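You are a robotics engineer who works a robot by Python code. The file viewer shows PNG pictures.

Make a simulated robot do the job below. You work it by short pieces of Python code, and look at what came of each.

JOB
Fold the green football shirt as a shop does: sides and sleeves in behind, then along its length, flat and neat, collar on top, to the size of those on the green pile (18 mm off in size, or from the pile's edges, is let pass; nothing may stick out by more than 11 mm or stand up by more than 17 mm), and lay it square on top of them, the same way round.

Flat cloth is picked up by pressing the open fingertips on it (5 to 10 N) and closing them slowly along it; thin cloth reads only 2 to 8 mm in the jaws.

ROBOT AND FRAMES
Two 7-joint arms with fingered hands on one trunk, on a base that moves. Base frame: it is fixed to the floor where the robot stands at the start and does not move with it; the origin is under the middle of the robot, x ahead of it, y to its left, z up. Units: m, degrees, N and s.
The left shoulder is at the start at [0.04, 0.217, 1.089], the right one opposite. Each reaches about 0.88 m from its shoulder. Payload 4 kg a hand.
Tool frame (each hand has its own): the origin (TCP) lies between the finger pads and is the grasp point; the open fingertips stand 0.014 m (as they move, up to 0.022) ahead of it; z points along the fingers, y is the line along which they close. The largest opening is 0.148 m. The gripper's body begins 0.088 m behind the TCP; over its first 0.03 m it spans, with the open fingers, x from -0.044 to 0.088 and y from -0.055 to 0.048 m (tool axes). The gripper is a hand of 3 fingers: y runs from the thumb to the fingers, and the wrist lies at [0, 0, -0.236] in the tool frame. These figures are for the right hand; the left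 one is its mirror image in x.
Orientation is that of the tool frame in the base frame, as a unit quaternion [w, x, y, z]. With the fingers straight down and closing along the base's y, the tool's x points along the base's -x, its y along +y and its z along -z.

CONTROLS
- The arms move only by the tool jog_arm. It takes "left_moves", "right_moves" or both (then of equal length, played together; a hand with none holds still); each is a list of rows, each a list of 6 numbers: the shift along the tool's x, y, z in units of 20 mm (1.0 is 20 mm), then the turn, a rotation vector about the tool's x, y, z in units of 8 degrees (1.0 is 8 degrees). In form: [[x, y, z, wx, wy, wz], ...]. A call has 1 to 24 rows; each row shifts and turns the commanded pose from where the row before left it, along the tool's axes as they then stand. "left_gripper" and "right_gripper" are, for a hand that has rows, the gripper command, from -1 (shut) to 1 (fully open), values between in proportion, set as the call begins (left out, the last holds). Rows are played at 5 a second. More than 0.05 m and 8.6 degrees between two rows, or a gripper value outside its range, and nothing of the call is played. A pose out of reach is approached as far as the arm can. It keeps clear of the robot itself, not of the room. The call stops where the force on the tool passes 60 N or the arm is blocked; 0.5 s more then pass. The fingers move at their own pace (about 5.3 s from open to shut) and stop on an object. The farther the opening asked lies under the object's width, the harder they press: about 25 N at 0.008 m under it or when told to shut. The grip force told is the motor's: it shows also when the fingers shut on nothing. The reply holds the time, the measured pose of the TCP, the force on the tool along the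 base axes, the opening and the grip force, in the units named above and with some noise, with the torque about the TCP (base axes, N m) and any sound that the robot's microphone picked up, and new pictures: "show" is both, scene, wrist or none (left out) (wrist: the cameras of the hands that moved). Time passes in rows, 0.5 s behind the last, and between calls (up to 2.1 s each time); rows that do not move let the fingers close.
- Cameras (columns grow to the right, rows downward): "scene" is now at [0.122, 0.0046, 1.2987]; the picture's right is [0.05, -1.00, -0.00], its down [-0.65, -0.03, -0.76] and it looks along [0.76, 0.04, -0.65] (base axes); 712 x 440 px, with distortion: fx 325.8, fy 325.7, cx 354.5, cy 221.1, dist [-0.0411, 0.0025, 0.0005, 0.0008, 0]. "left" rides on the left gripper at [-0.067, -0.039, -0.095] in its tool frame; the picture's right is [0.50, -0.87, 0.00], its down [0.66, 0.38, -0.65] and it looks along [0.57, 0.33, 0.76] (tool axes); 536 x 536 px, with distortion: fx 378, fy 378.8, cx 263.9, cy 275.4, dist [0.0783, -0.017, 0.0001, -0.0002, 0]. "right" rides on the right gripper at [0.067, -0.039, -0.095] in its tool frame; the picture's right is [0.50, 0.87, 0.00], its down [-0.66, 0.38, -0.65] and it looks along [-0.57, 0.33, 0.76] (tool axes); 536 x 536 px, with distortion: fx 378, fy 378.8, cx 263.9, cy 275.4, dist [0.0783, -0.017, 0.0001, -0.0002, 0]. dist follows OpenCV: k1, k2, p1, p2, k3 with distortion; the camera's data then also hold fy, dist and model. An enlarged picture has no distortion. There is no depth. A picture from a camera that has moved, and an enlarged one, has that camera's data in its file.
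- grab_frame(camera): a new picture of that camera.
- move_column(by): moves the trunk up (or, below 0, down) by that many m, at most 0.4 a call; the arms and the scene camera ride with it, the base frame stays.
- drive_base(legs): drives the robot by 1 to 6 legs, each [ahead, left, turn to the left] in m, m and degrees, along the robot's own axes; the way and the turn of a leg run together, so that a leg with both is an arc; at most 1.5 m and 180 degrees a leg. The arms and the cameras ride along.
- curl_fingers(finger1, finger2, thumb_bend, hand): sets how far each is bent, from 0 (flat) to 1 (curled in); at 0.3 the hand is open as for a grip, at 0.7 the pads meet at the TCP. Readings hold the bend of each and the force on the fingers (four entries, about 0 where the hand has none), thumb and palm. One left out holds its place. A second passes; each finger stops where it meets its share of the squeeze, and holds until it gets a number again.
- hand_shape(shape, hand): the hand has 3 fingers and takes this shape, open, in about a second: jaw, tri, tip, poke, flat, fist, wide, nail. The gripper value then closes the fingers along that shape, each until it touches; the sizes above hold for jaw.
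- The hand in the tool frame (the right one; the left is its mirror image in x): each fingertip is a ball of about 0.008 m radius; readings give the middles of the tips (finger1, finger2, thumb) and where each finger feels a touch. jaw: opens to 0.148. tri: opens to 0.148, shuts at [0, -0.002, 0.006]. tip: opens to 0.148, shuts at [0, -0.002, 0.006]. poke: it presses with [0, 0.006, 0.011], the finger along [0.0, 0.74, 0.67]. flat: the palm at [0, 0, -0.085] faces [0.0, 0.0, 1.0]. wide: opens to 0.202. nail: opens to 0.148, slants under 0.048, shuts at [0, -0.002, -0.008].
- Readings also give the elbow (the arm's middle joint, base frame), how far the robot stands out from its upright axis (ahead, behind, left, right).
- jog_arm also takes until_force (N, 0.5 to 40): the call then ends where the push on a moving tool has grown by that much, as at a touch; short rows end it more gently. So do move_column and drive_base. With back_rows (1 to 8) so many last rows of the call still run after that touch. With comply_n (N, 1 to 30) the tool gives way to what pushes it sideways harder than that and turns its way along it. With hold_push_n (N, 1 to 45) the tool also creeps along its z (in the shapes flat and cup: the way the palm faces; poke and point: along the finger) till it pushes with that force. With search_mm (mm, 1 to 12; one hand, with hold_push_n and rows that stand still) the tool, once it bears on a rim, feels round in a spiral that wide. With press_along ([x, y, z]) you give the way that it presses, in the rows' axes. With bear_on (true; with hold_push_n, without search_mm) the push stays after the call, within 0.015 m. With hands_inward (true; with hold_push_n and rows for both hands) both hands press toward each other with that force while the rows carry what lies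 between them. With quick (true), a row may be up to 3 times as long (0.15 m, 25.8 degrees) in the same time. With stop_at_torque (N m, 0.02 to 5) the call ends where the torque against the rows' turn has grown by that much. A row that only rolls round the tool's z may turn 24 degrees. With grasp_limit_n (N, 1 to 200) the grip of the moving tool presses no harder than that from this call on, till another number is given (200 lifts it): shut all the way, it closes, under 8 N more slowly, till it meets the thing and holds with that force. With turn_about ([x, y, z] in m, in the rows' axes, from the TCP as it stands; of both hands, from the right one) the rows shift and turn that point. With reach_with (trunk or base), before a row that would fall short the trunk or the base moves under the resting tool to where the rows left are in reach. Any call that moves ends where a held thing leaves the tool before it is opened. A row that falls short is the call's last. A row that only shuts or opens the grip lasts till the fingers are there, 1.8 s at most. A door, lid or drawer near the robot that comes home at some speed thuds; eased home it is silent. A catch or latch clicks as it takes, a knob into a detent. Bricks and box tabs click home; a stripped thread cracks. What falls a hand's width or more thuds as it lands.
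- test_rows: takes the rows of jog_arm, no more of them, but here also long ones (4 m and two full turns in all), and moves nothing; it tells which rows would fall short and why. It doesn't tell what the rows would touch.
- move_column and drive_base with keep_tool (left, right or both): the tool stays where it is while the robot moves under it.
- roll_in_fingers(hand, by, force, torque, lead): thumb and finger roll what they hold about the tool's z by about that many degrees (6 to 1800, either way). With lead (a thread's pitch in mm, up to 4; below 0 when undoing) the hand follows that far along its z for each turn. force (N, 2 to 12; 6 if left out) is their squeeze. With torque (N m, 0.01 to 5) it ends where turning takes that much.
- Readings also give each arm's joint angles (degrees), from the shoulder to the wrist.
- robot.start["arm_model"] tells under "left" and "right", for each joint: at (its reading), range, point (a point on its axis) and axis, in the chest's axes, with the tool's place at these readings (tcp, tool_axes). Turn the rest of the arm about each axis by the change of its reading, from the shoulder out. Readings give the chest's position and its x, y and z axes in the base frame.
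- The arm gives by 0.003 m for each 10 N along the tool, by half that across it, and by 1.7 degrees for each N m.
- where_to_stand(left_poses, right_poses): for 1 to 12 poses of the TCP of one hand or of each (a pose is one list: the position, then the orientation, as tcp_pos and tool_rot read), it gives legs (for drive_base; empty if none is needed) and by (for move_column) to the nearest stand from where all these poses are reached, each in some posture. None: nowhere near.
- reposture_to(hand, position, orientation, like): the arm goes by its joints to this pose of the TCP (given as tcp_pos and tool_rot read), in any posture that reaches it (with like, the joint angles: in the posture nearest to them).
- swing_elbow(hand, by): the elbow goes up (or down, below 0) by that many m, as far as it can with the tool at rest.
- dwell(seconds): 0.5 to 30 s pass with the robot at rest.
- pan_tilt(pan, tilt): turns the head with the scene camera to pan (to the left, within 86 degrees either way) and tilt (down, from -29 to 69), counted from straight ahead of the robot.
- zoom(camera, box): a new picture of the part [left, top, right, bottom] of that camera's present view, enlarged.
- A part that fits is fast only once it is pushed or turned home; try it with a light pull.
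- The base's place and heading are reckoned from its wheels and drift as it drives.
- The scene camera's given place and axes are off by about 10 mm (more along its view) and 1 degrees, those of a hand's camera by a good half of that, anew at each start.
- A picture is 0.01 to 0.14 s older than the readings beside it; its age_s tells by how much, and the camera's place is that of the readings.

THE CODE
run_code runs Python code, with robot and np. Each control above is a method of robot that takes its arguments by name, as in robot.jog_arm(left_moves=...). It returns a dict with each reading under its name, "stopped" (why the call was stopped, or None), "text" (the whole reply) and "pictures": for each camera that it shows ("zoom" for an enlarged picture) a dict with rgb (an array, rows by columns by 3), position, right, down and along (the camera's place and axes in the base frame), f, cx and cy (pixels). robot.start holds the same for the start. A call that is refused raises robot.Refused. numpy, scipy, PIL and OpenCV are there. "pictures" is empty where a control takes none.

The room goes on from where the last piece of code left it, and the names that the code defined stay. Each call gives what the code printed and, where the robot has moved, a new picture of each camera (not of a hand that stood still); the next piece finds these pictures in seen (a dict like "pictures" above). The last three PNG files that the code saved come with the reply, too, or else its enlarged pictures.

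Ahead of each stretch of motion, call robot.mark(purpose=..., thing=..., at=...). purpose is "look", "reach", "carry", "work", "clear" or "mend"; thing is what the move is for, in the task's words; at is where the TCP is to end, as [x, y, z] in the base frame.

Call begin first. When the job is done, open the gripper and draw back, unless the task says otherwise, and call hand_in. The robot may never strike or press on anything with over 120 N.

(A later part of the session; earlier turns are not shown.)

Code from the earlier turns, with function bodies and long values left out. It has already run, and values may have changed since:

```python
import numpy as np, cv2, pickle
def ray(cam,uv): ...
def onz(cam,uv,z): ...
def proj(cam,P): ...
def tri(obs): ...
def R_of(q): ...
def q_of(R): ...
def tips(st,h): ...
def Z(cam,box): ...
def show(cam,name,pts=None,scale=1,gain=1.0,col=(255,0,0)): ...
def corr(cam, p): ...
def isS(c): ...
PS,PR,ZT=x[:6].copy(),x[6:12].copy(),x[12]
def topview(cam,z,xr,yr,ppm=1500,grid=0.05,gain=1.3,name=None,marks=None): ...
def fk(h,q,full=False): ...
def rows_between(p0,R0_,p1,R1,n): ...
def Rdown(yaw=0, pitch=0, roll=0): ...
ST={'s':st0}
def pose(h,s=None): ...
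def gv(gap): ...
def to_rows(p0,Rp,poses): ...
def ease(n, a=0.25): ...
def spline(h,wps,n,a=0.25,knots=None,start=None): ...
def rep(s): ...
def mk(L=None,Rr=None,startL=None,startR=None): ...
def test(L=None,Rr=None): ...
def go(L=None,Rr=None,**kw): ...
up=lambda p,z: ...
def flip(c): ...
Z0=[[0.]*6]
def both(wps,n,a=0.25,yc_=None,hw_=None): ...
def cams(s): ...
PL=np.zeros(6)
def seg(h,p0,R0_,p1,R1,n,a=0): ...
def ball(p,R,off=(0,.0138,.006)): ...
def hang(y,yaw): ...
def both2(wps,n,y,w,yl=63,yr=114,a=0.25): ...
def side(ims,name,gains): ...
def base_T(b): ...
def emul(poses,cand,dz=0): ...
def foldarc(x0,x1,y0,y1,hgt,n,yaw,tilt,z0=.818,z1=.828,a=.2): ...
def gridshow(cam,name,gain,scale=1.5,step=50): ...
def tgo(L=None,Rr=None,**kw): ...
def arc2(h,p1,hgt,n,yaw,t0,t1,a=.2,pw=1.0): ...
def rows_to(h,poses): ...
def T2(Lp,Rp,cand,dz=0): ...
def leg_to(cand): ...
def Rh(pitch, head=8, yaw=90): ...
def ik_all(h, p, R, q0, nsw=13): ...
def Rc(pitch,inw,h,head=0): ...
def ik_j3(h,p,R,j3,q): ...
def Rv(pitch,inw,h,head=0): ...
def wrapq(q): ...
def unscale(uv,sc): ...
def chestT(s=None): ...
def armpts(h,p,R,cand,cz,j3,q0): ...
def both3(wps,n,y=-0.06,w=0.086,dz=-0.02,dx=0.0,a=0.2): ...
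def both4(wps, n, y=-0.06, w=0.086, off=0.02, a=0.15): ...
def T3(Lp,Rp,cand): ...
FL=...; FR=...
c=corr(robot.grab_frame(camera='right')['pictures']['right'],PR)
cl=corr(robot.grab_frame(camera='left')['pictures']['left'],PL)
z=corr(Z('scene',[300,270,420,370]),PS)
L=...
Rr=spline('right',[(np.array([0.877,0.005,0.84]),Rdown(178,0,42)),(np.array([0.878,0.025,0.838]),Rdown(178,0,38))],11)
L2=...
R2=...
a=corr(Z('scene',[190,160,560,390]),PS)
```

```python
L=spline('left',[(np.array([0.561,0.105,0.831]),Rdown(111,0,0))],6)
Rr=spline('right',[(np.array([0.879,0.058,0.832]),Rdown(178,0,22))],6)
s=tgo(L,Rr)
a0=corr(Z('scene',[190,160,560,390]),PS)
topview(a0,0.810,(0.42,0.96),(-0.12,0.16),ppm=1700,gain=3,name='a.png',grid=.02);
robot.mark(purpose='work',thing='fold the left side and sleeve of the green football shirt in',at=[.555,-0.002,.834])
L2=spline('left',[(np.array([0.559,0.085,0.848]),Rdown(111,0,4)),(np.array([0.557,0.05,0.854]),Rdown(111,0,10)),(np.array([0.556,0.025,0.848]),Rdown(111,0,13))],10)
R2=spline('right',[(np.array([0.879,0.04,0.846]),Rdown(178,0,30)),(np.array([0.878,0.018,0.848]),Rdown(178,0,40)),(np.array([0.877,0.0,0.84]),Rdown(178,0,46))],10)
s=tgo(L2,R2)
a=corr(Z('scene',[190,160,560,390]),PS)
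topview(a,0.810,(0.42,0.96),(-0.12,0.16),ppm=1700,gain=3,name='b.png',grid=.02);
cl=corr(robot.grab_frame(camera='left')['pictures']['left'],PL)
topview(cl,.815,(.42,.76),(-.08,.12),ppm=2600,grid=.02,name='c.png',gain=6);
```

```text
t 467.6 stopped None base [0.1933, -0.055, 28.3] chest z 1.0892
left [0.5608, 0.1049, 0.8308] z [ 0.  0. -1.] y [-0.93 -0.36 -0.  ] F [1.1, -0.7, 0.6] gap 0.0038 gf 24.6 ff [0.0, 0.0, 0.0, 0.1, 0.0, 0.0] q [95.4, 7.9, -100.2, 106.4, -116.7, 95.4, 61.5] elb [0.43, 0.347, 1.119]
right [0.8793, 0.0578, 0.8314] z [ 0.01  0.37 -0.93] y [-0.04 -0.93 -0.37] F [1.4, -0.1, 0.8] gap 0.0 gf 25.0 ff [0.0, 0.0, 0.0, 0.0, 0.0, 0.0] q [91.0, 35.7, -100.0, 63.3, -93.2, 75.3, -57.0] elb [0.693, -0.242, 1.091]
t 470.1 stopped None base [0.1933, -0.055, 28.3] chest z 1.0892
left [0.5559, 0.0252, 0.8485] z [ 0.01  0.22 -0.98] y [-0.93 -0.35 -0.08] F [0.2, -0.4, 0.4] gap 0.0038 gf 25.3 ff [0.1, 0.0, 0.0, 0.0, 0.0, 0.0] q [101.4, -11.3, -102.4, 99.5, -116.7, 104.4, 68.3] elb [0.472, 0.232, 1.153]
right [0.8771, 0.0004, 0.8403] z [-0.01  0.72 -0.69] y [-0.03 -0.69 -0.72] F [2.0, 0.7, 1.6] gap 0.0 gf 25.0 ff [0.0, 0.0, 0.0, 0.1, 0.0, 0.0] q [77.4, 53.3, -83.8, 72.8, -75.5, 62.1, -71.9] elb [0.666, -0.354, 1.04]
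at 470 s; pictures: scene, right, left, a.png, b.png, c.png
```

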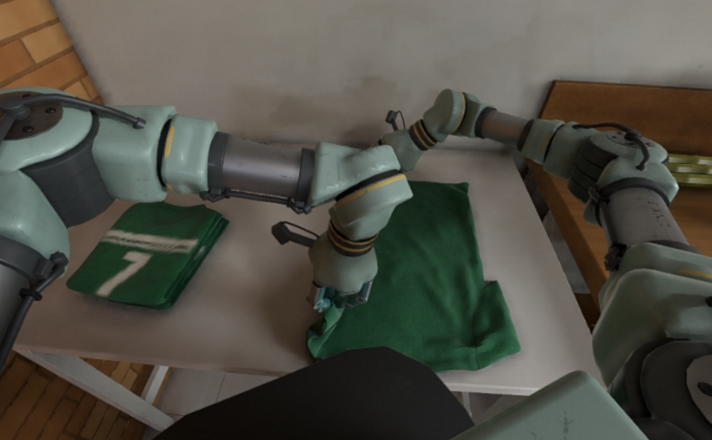

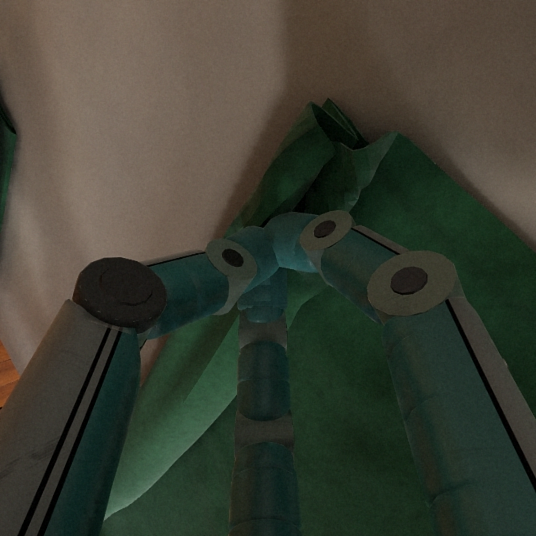

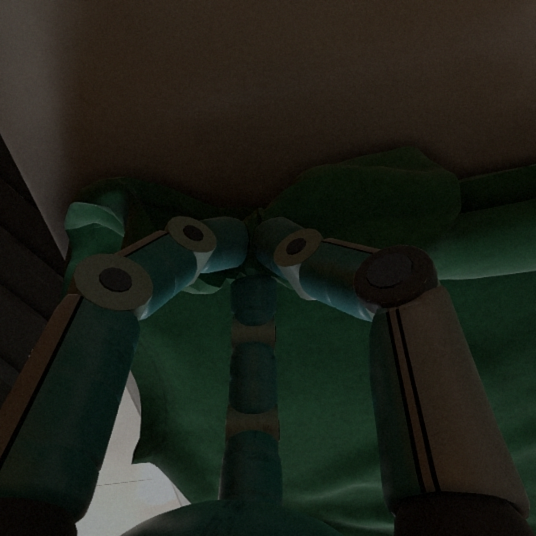

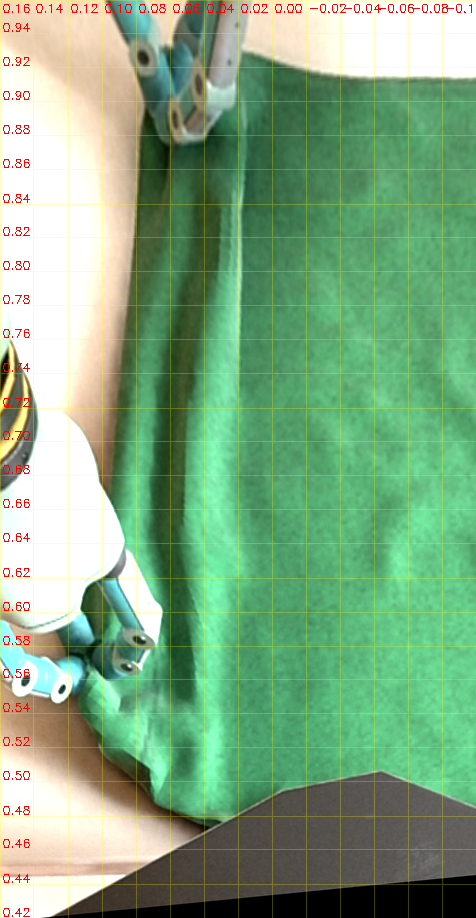

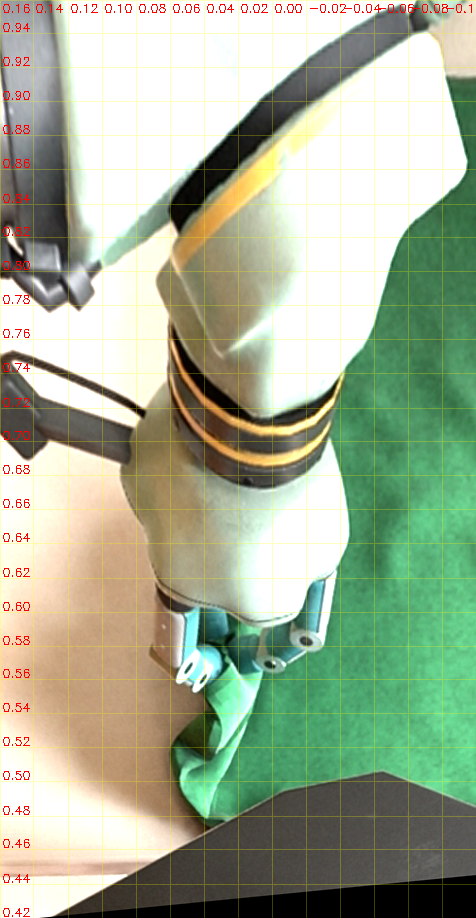

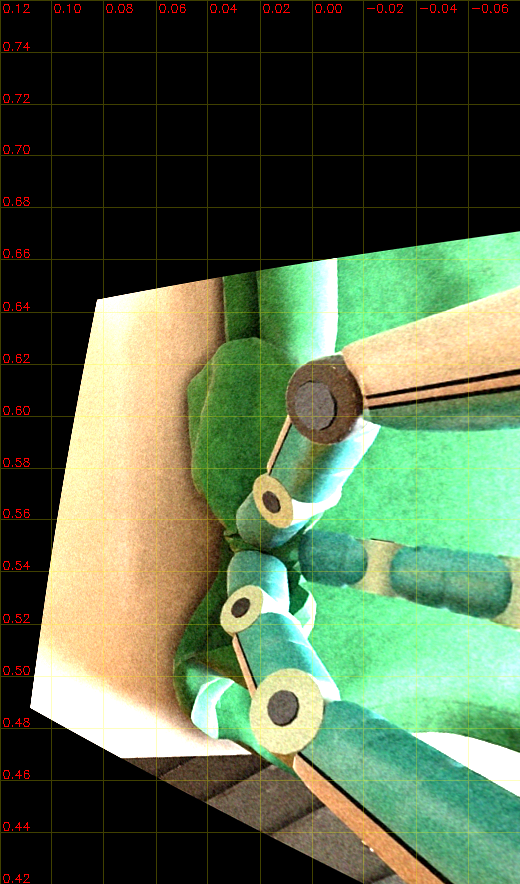

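```python
L2=spline('left',[(np.array([0.555,0.015,0.835]),Rdown(111,0,14)),(np.array([0.554,-0.004,0.829]),Rdown(111,0,15))],8)
R2=spline('right',[(np.array([0.878,-0.008,0.83]),Rdown(178,0,48)),(np.array([0.880,-0.022,0.826]),Rdown(178,0,50))],8)
s=tgo(L2,R2)
a=corr(Z('scene',[190,160,560,390]),PS)
topview(a,0.810,(0.42,0.96),(-0.12,0.16),ppm=1700,gain=3,name='a.png',grid=.02);
cl=corr(robot.grab_frame(camera='left')['pictures']['left'],PL)
topview(cl,.812,(.42,.70),(-.08,.10),ppm=2800,grid=.02,name='b.png',gain=6);
c=corr(robot.grab_frame(camera='right')['pictures']['right'],PR)
topview(c,.808,(.6,.96),(-.1,.10),ppm=2600,grid=.02,name='c.png',gain=2.6);
```

```text
t 472.4 stopped None base [0.1933, -0.055, 28.3] chest z 1.0892
left [0.5537, -0.0038, 0.8294] z [-0.    0.25 -0.97] y [-0.93 -0.34 -0.09] F [0.1, 0.1, 0.6] gap 0.0041 gf 25.1 ff [0.0, 0.0, 0.0, 0.0, 0.0, 0.1] q [99.8, -17.4, -104.2, 95.1, -117.2, 105.0, 69.7] elb [0.48, 0.195, 1.141]
right [0.8797, -0.022, 0.8255] z [ 0.    0.77 -0.64] y [-0.04 -0.64 -0.77] F [1.8, 0.9, 1.5] gap 0.0 gf 24.9 ff [0.1, 0.1, 0.0, 0.1, 0.0, 0.0] q [72.0, 55.8, -80.0, 71.6, -70.0, 60.6, -79.1] elb [0.656, -0.372, 1.024]
at 472 s; pictures: scene, right, left, a.png, b.png, c.png
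```

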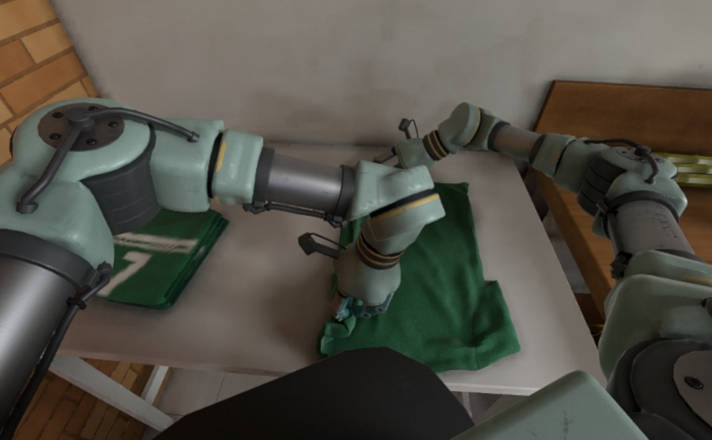

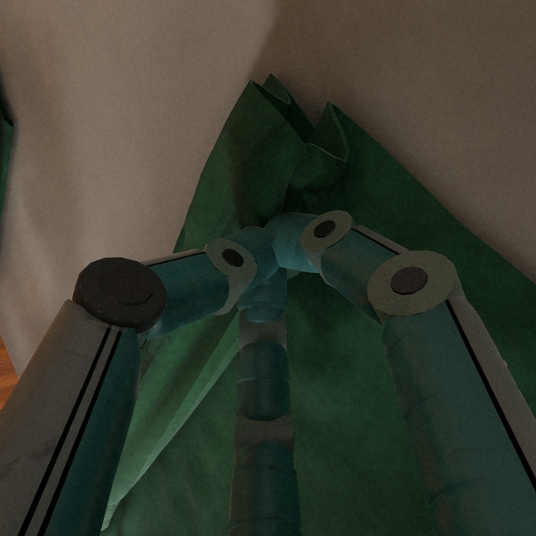

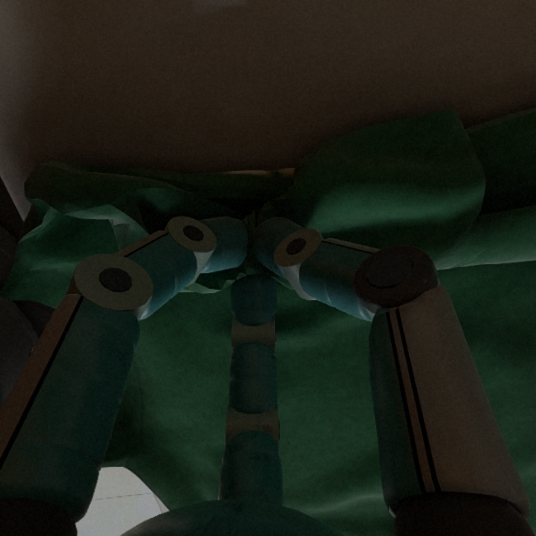

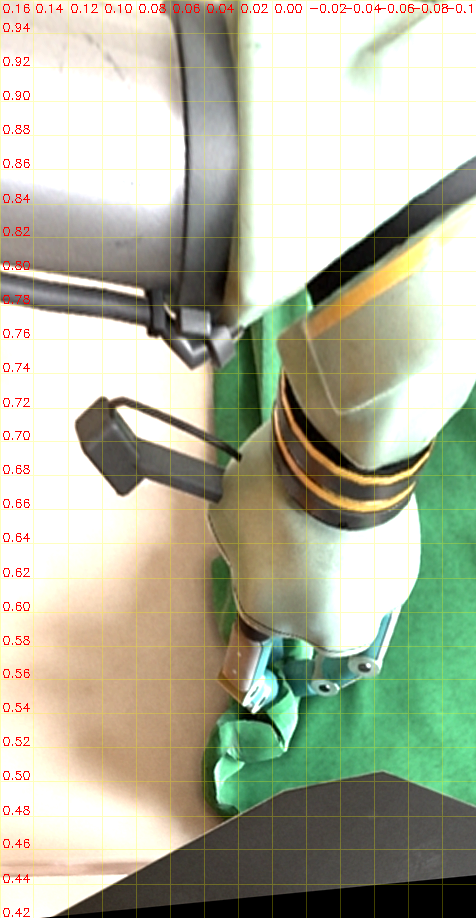

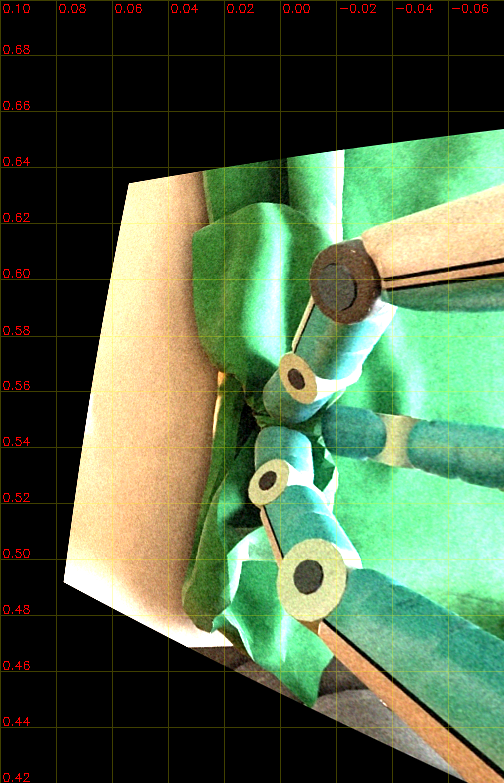

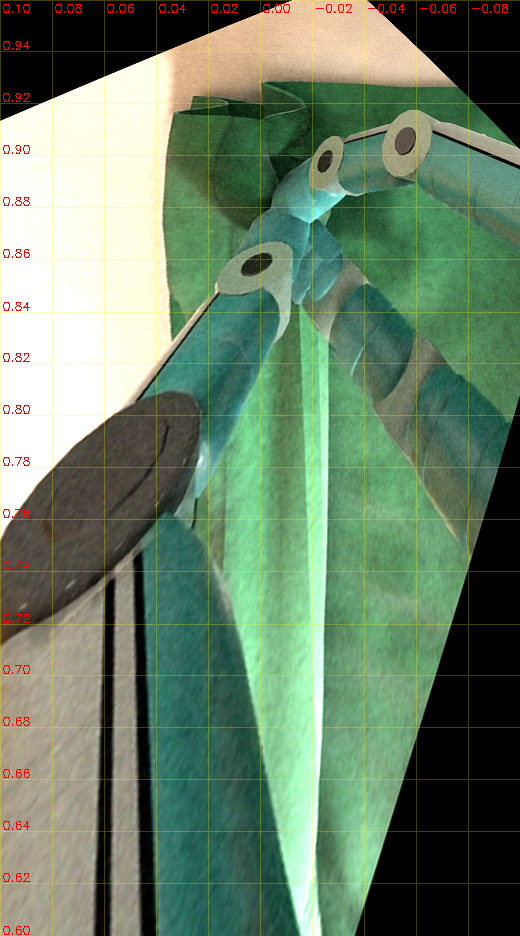

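```python
R2=spline('right',[(np.array([0.880,-0.04,0.825]),Rdown(178,0,50))],5)
L2=spline('left',[(np.array([0.554,-0.004,0.828]),Rdown(111,0,15))],5)
s=tgo(L2,R2)
robot.mark(purpose='clear',thing='left side fold of the green football shirt',at=[.55,0.0,.89])
s=rep(robot.jog_arm(left_moves=Z0*3,right_moves=Z0*3,left_gripper=gv(.026),right_gripper=gv(.022)))
L=spline('left',[(np.array([0.554,-0.006,0.85]),Rdown(111,0,12)),(np.array([0.555,0.03,0.885]),Rdown(108,0,3)),(np.array([0.56,0.085,0.885]),Rdown(105,0,0))],11)
Rr=spline('right',[(np.array([0.879,-0.058,0.845]),Rdown(178,0,46)),(np.array([0.865,-0.04,0.885]),Rdown(178,0,25)),(np.array([0.85,0.02,0.89]),Rdown(178,0,8))],11)
s=tgo(L,Rr)
a=corr(Z('scene',[260,160,480,380]),PS);show(a,'a.png',gain=3,scale=1.5)
topview(a,0.810,(0.42,0.96),(-0.12,0.12),ppm=1800,gain=3,name='b.png',grid=.02);
cl=corr(robot.grab_frame(camera='left')['pictures']['left'],PL)
show(cl,'c.png',gain=5,scale=1.6)
```

```text
t 473.9 stopped None base [0.1933, -0.055, 28.3] chest z 1.0892
left [0.5541, -0.0045, 0.8285] z [-0.01  0.26 -0.96] y [-0.93 -0.35 -0.09] F [-0.2, 0.4, 0.5] gap 0.0041 gf 24.6 ff [0.1, 0.1, 0.0, 0.1, 0.0, 0.1] q [99.8, -17.9, -104.5, 94.5, -117.1, 105.4, 69.8] elb [0.481, 0.192, 1.14]
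right [0.8793, -0.0396, 0.8253] z [ 0.    0.77 -0.64] y [-0.04 -0.64 -0.77] F [2.0, 1.2, 1.8] gap 0.0 gf 25.0 ff [0.0, 0.0, 0.0, 0.0, 0.0, 0.1] q [71.3, 57.7, -79.5, 71.8, -69.3, 61.8, -81.2] elb [0.651, -0.383, 1.025]
t 475.3 stopped None base [0.1933, -0.055, 28.3] chest z 1.0892
left [0.5544, -0.004, 0.8273] z [-0.01  0.26 -0.96] y [-0.93 -0.35 -0.09] F [-0.2, -0.4, 0.5] gap 0.0257 gf 0.1 ff [0.0, 0.0, 0.0, 0.0, 0.0, 0.0] q [99.7, -17.9, -104.6, 94.5, -117.2, 105.2, 69.8] elb [0.481, 0.192, 1.14]
right [0.8795, -0.0399, 0.8252] z [ 0.    0.77 -0.64] y [-0.04 -0.64 -0.77] F [2.4, 0.9, 1.6] gap 0.0216 gf 0.1 ff [0.0, 0.0, 0.1, 0.0, 0.1, 0.0] q [71.3, 57.7, -79.5, 71.8, -69.4, 61.8, -81.2] elb [0.651, -0.383, 1.025]
t 478.0 stopped None base [0.1933, -0.055, 28.3] chest z 1.0901
left [0.5597, 0.0843, 0.8845] z [ 0.01  0.   -1.  ] y [-0.97 -0.26 -0.01] F [0.6, -1.1, 0.5] gap 0.0257 gf 0.0 ff [0.0, 0.0, 0.0, 0.0, 0.0, 0.1] q [100.0, 5.8, -95.4, 106.1, -112.9, 99.9, 55.1] elb [0.434, 0.334, 1.152]
right [0.8502, 0.0193, 0.8903] z [ 0.    0.14 -0.99] y [-0.03 -0.99 -0.14] F [1.3, -0.4, 0.8] gap 0.0216 gf 0.1 ff [0.0, 0.0, 0.0, 0.0, 0.1, 0.0] q [101.3, 36.0, -104.8, 71.2, -103.1, 93.3, -54.5] elb [0.688, -0.247, 1.144]
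at 478 s; pictures: scene, right, left, a.png, b.png, c.png
```

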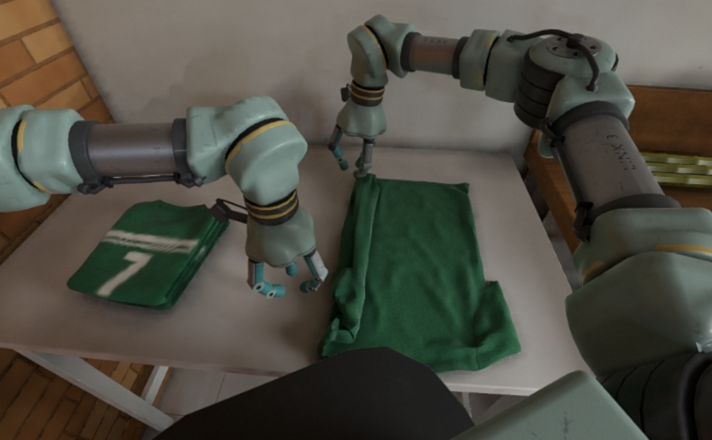

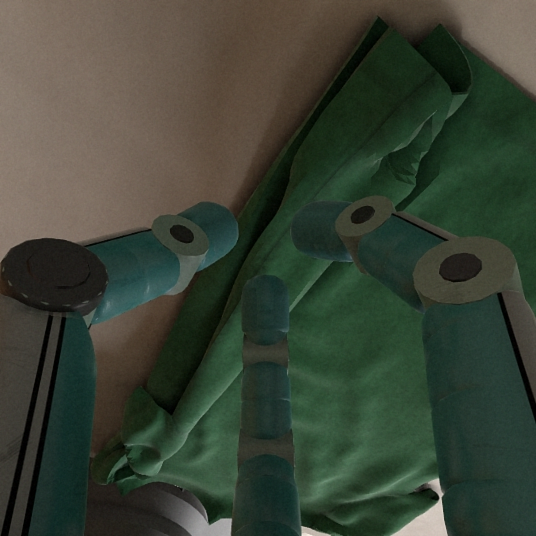

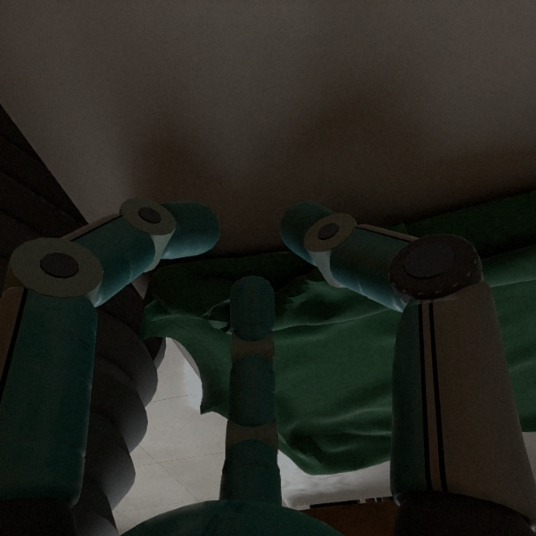

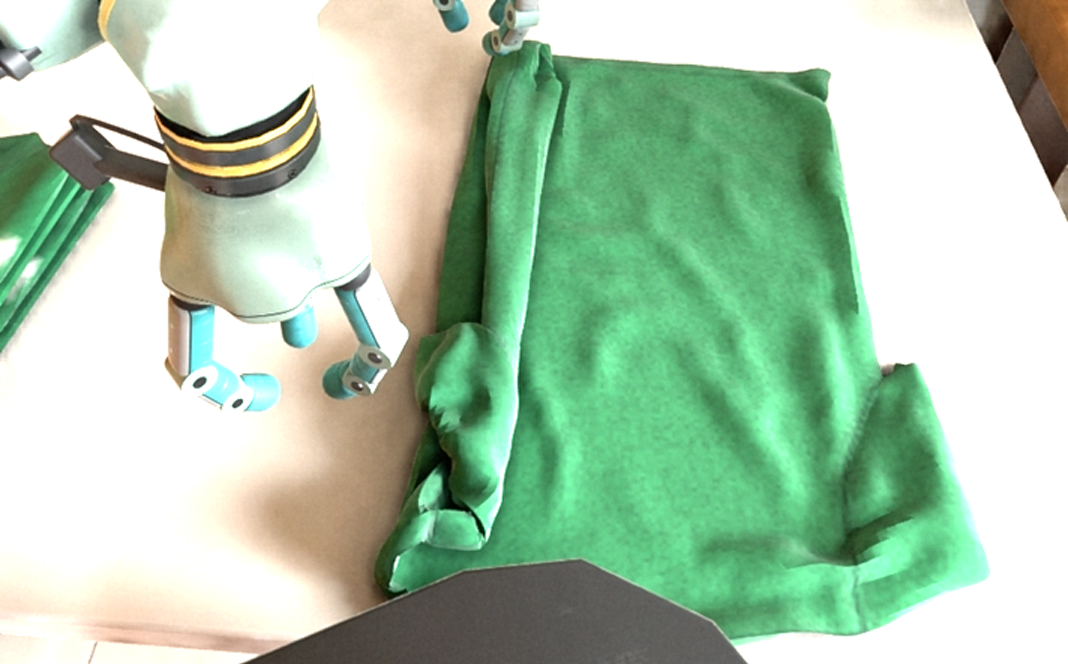

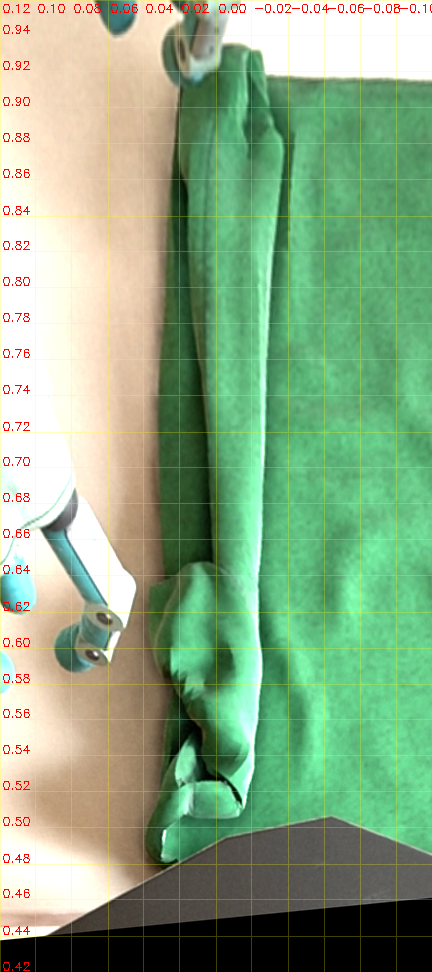

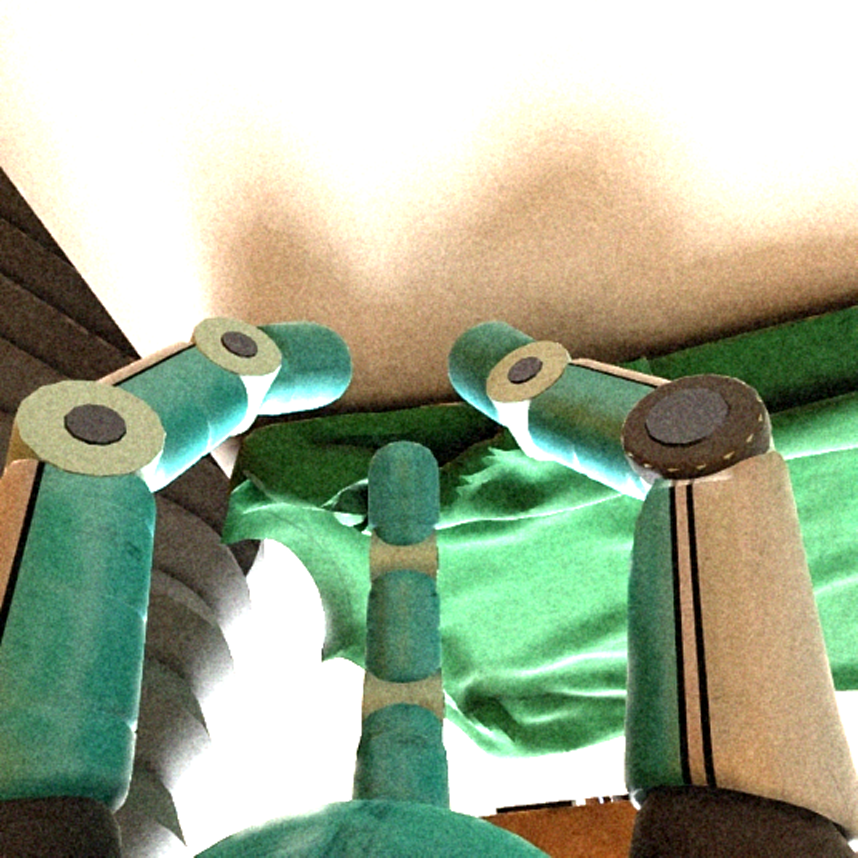

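```python
z=Z('right',[290,0,500,210]);show(z,'a.png',gain=3,scale=1.5)
z2=Z('scene',[305,255,385,365]);show(z2,'b.png',gain=3.2,scale=1.8)
z3=Z('left',[130,190,430,370]);show(z3,'c.png',gain=6.5,scale=1.8)
print(z['rgb'].shape,z2['rgb'].shape)
```

```text
(536, 536, 3) (443, 712, 3)
at 478 s; pictures: a.png, b.png, c.png
```

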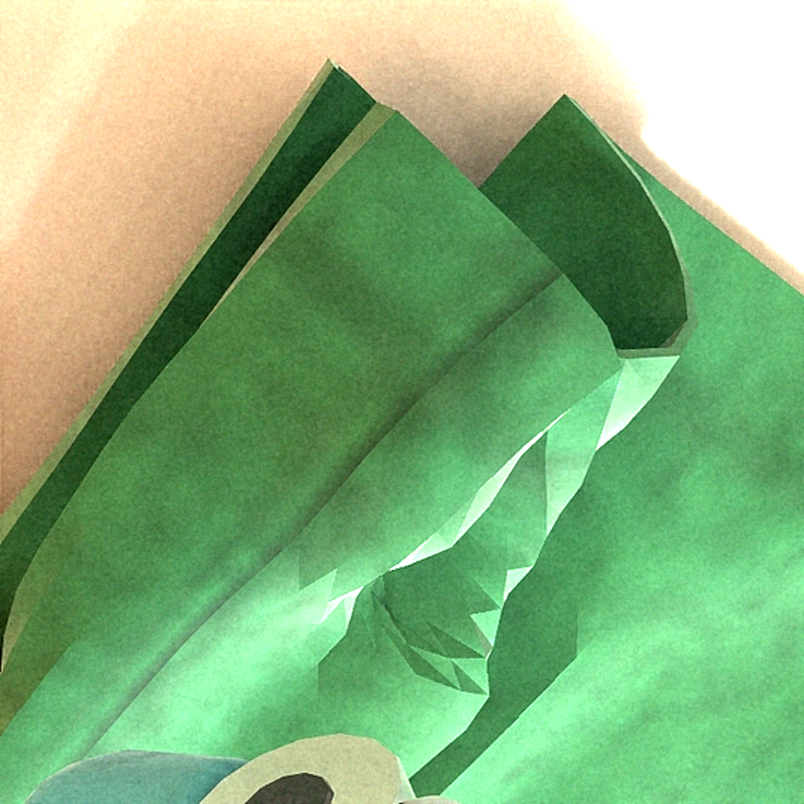

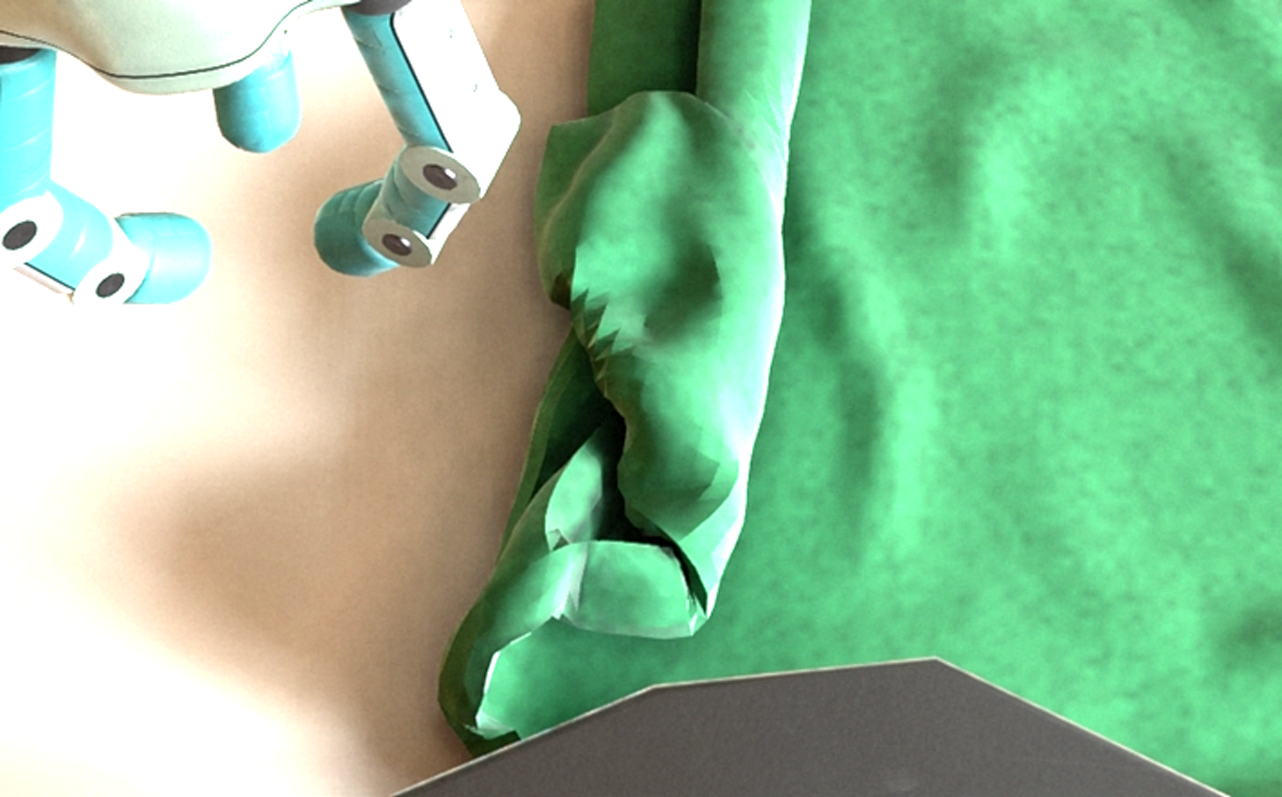

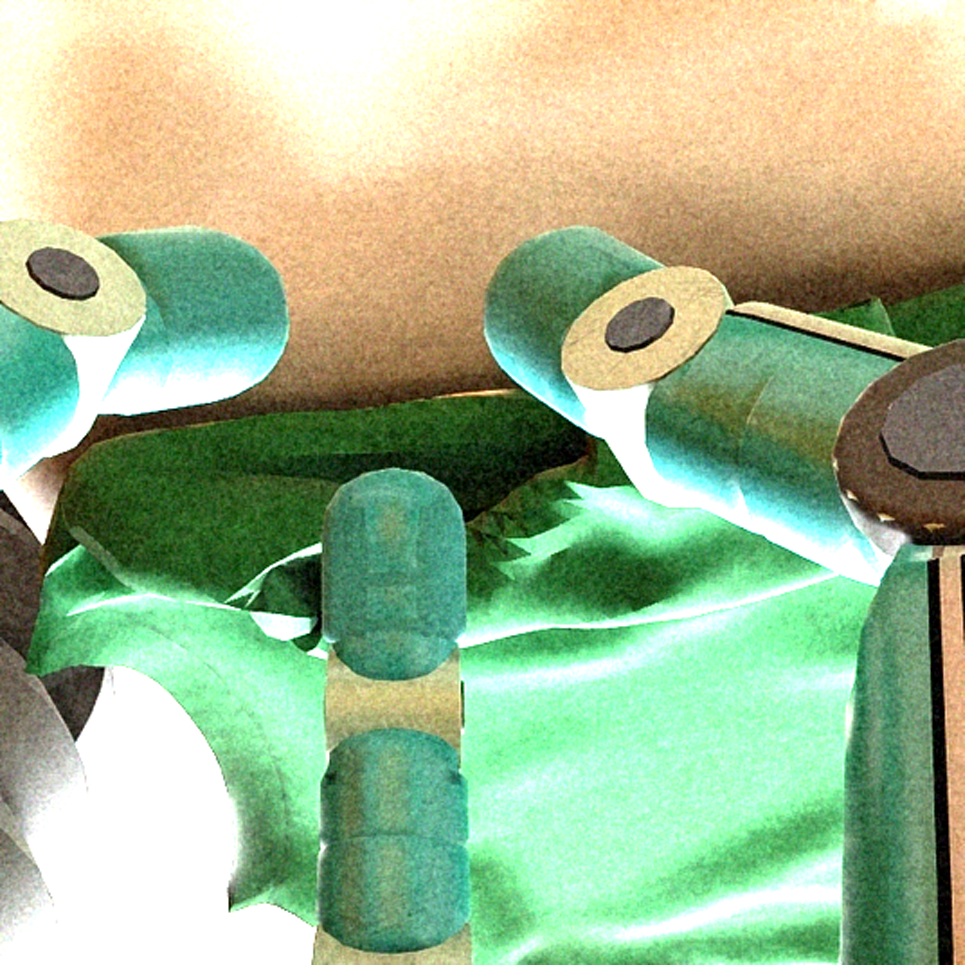

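```python
zr=corr(z,PR);zs=corr(z2,PS);zl=corr(z3,PL)
print('ear corner',tri([(zs,unscale((553,126),1.8)),(zl,unscale((880,299),1.8))]))
print('pinch mark',tri([(zs,unscale((580,295),1.8)),(zl,unscale((572,485),1.8))]))
print('shoulder seam top',tri([(zs,unscale((556,618),1.8)),(zl,unscale((228,602),1.8))]))
zh=corr(Z('scene',[345,165,395,205]),PS);show(zh,'a.png',gain=3,scale=1.6)
cr=corr(robot.grab_frame(camera='right')['pictures']['right'],PR)
zz2=corr(Z('right',[70,360,220,510]),PR);show(zz2,'b.png',gain=3.2,scale=1.6)
show(cr,'c.png',gain=2.8,scale=1.7)
```

```text
ear corner (array([0.6243, 0.0362, 0.8173]), [array([-4.3,  7.9]), array([13.2,  5.8])])
pinch mark (array([0.5706, 0.0217, 0.8298]), [array([-5.3,  7.3]), array([10.8,  5.9])])
shoulder seam top (array([0.5014, 0.0134, 0.8276]), [array([ 4.2, -4.5]), array([-5.9, -3.2])])
at 478 s; pictures: a.png, b.png, c.png
```

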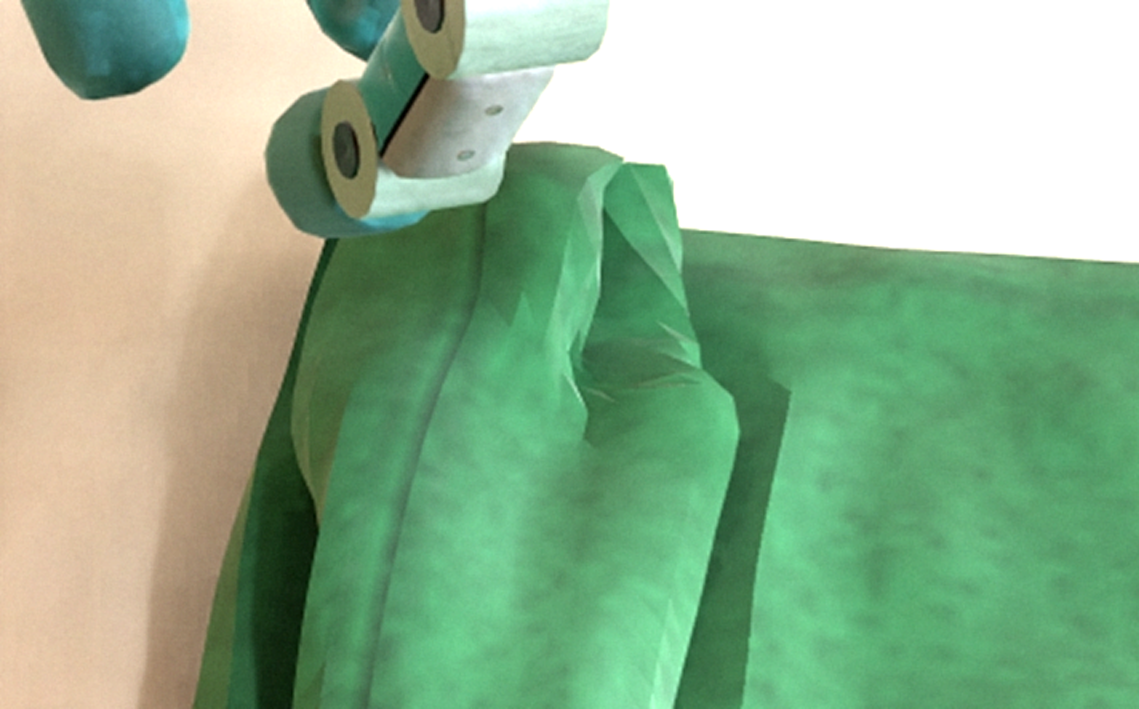

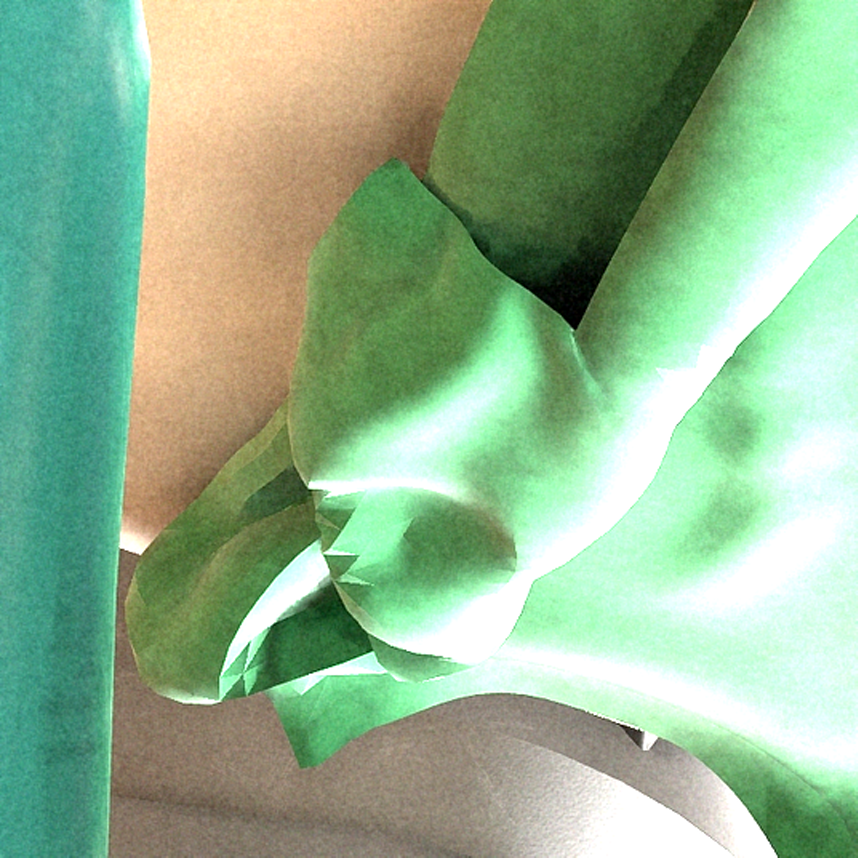

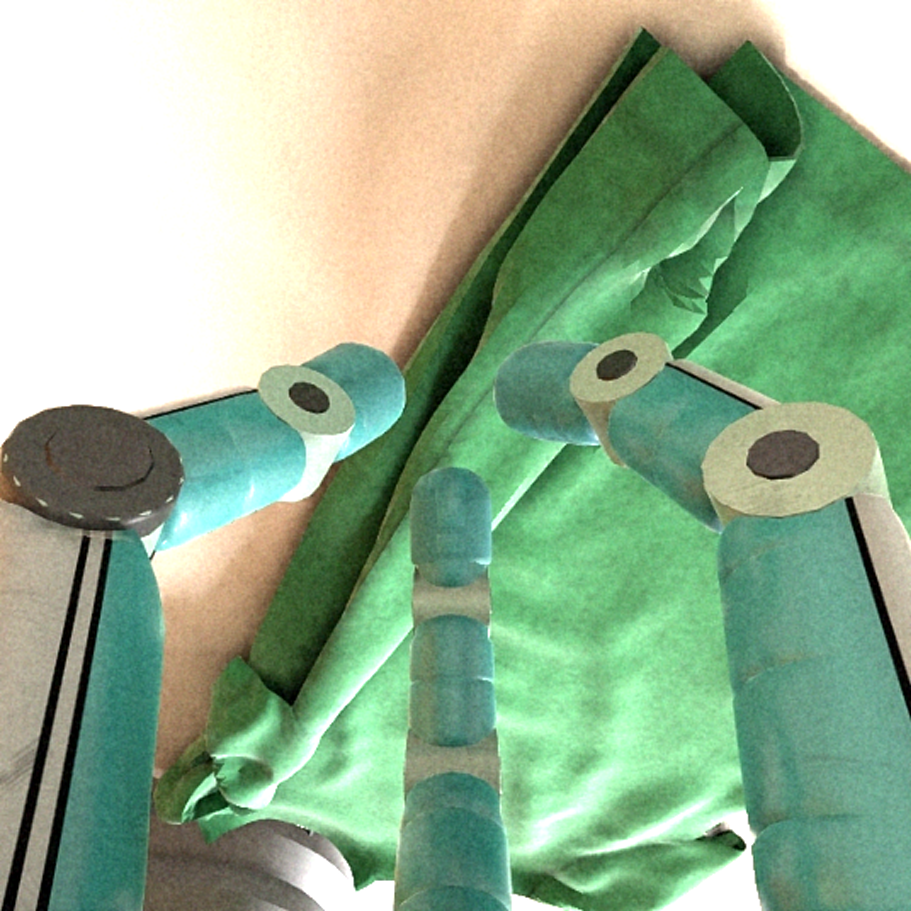

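```python
robot.mark(purpose='reach',thing='rolled edge and sleeve of the left side fold',at=[.58,0.075,.84])
RLs=Rdown(100);RRs=Rdown(178,0,20)
Lw=[(np.array([0.582,0.078,0.845]),RLs)];Rw=[(np.array([0.82,0.07,0.89]),Rdown(178,0,15)),(np.array([0.805,0.085,0.862]),RRs)]
Lend=[(np.array([0.582,0.078,0.828]),RLs),(np.array([0.58,-0.1,0.828]),RLs)];Rend=[(np.array([0.805,0.085,0.84]),RRs),(np.array([0.805,-0.04,0.84]),RRs)]
print(T3(Lw*2+Lend,Rw+Rend,ST['s']['robot x, y, heading']))
s=tgo(spline('left',Lw,14),spline('right',Rw,14),left_gripper=gv(.055),right_gripper=gv(.14))
for h in ('left','right'): print(h,tips(s,h).round(4))
```

```text
every row is in reach | 
t 481.5 stopped None base [0.1933, -0.055, 28.3] chest z 1.0901
left [0.5815, 0.0783, 0.8452] z [-0.01  0.   -1.  ] y [-0.99 -0.17  0.01] F [0.5, -0.6, 0.4] gap 0.054 gf 0.1 ff [0.0, 0.0, 0.0, 0.1, 0.0, 0.0] q [96.5, 2.9, -99.0, 99.9, -114.3, 96.6, 48.1] elb [0.445, 0.319, 1.128]
right [0.8048, 0.0859, 0.8617] z [-0.    0.34 -0.94] y [-0.03 -0.94 -0.34] F [1.1, 0.0, 0.9] gap 0.1388 gf 0.0 ff [0.0, 0.0, 0.0, 0.1, 0.0, 0.0] q [93.4, 37.3, -96.6, 82.5, -103.3, 79.0, -38.6] elb [0.692, -0.252, 1.106]
left [[0.5589 0.1055 0.8395]
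 [0.5688 0.0468 0.839 ]
 [0.6177 0.0837 0.8385]]
right [[0.8718 0.0483 0.8422]
 [0.7364 0.053  0.8439]
 [0.8075 0.1613 0.8824]]
at 481 s; pictures: scene, right, left
```

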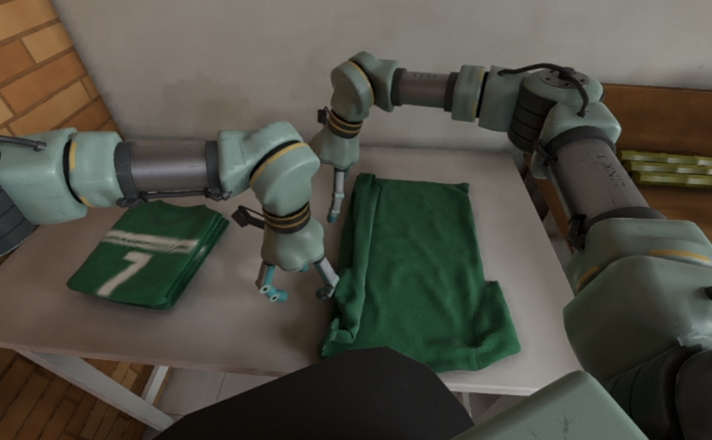

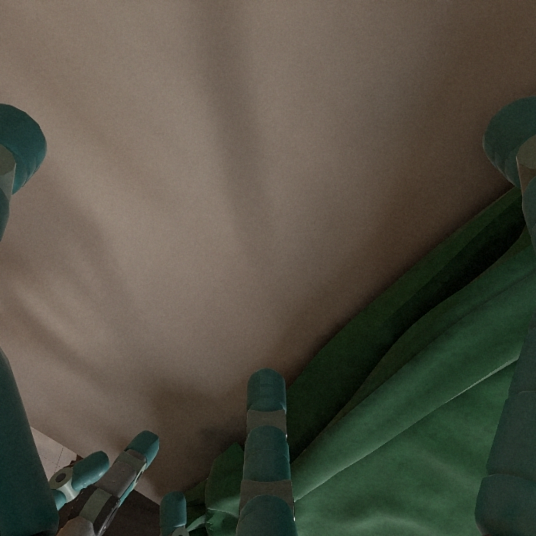

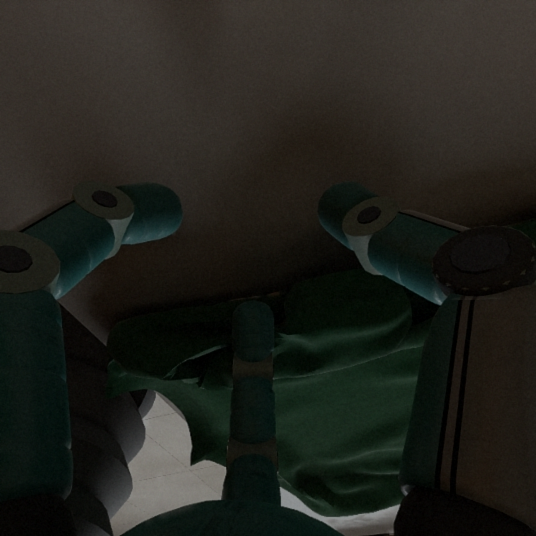

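```python
robot.mark(purpose='work',thing='stroke the left flap and sleeve flat',at=[.58,-0.09,.828])
L=spline('left',[(np.array([0.582,0.068,0.831]),RLs),(np.array([0.581,0.05,0.8275]),RLs),(np.array([0.579,-0.005,0.8275]),RLs)],11,a=.15)
Rr=spline('right',[(np.array([0.805,0.07,0.844]),RRs),(np.array([0.805,0.052,0.8395]),RRs),(np.array([0.805,0.012,0.839]),RRs)],11,a=.15)
s=tgo(L,Rr)
a=corr(Z('scene',[260,160,480,380]),PS);show(a,'a.png',gain=3,scale=1.4)
C=cams({h:robot.grab_frame(camera=h)['pictures'][h] for h in ('left','right')})
topview(C['left'],.812,(.42,.70),(-.12,.08),ppm=2800,grid=.02,name='b.png',gain=6);
topview(C['right'],.812,(.56,.96),(-.1,.10),ppm=2300,grid=.02,name='c.png',gain=2.8);
```

```text
t 484.1 stopped None base [0.1933, -0.055, 28.3] chest z 1.0901
left [0.5796, -0.0046, 0.828] z [ 0.   -0.01 -1.  ] y [-0.99 -0.17  0.  ] F [0.7, -0.2, 0.3] gap 0.054 gf 0.1 ff [0.0, 0.1, 0.0, 0.1, 0.0, 0.0] q [93.9, -8.3, -98.6, 95.4, -116.3, 96.1, 55.4] elb [0.472, 0.253, 1.111]
right [0.8046, 0.012, 0.8386] z [-0.    0.35 -0.94] y [-0.03 -0.94 -0.35] F [1.5, 0.4, 1.1] gap 0.1388 gf 0.2 ff [0.1, 0.0, 0.0, 0.0, 0.0, 0.1] q [91.1, 48.3, -96.8, 90.6, -103.7, 76.5, -40.9] elb [0.68, -0.321, 1.092]
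at 484 s; pictures: scene, right, left, a.png, b.png, c.png
```

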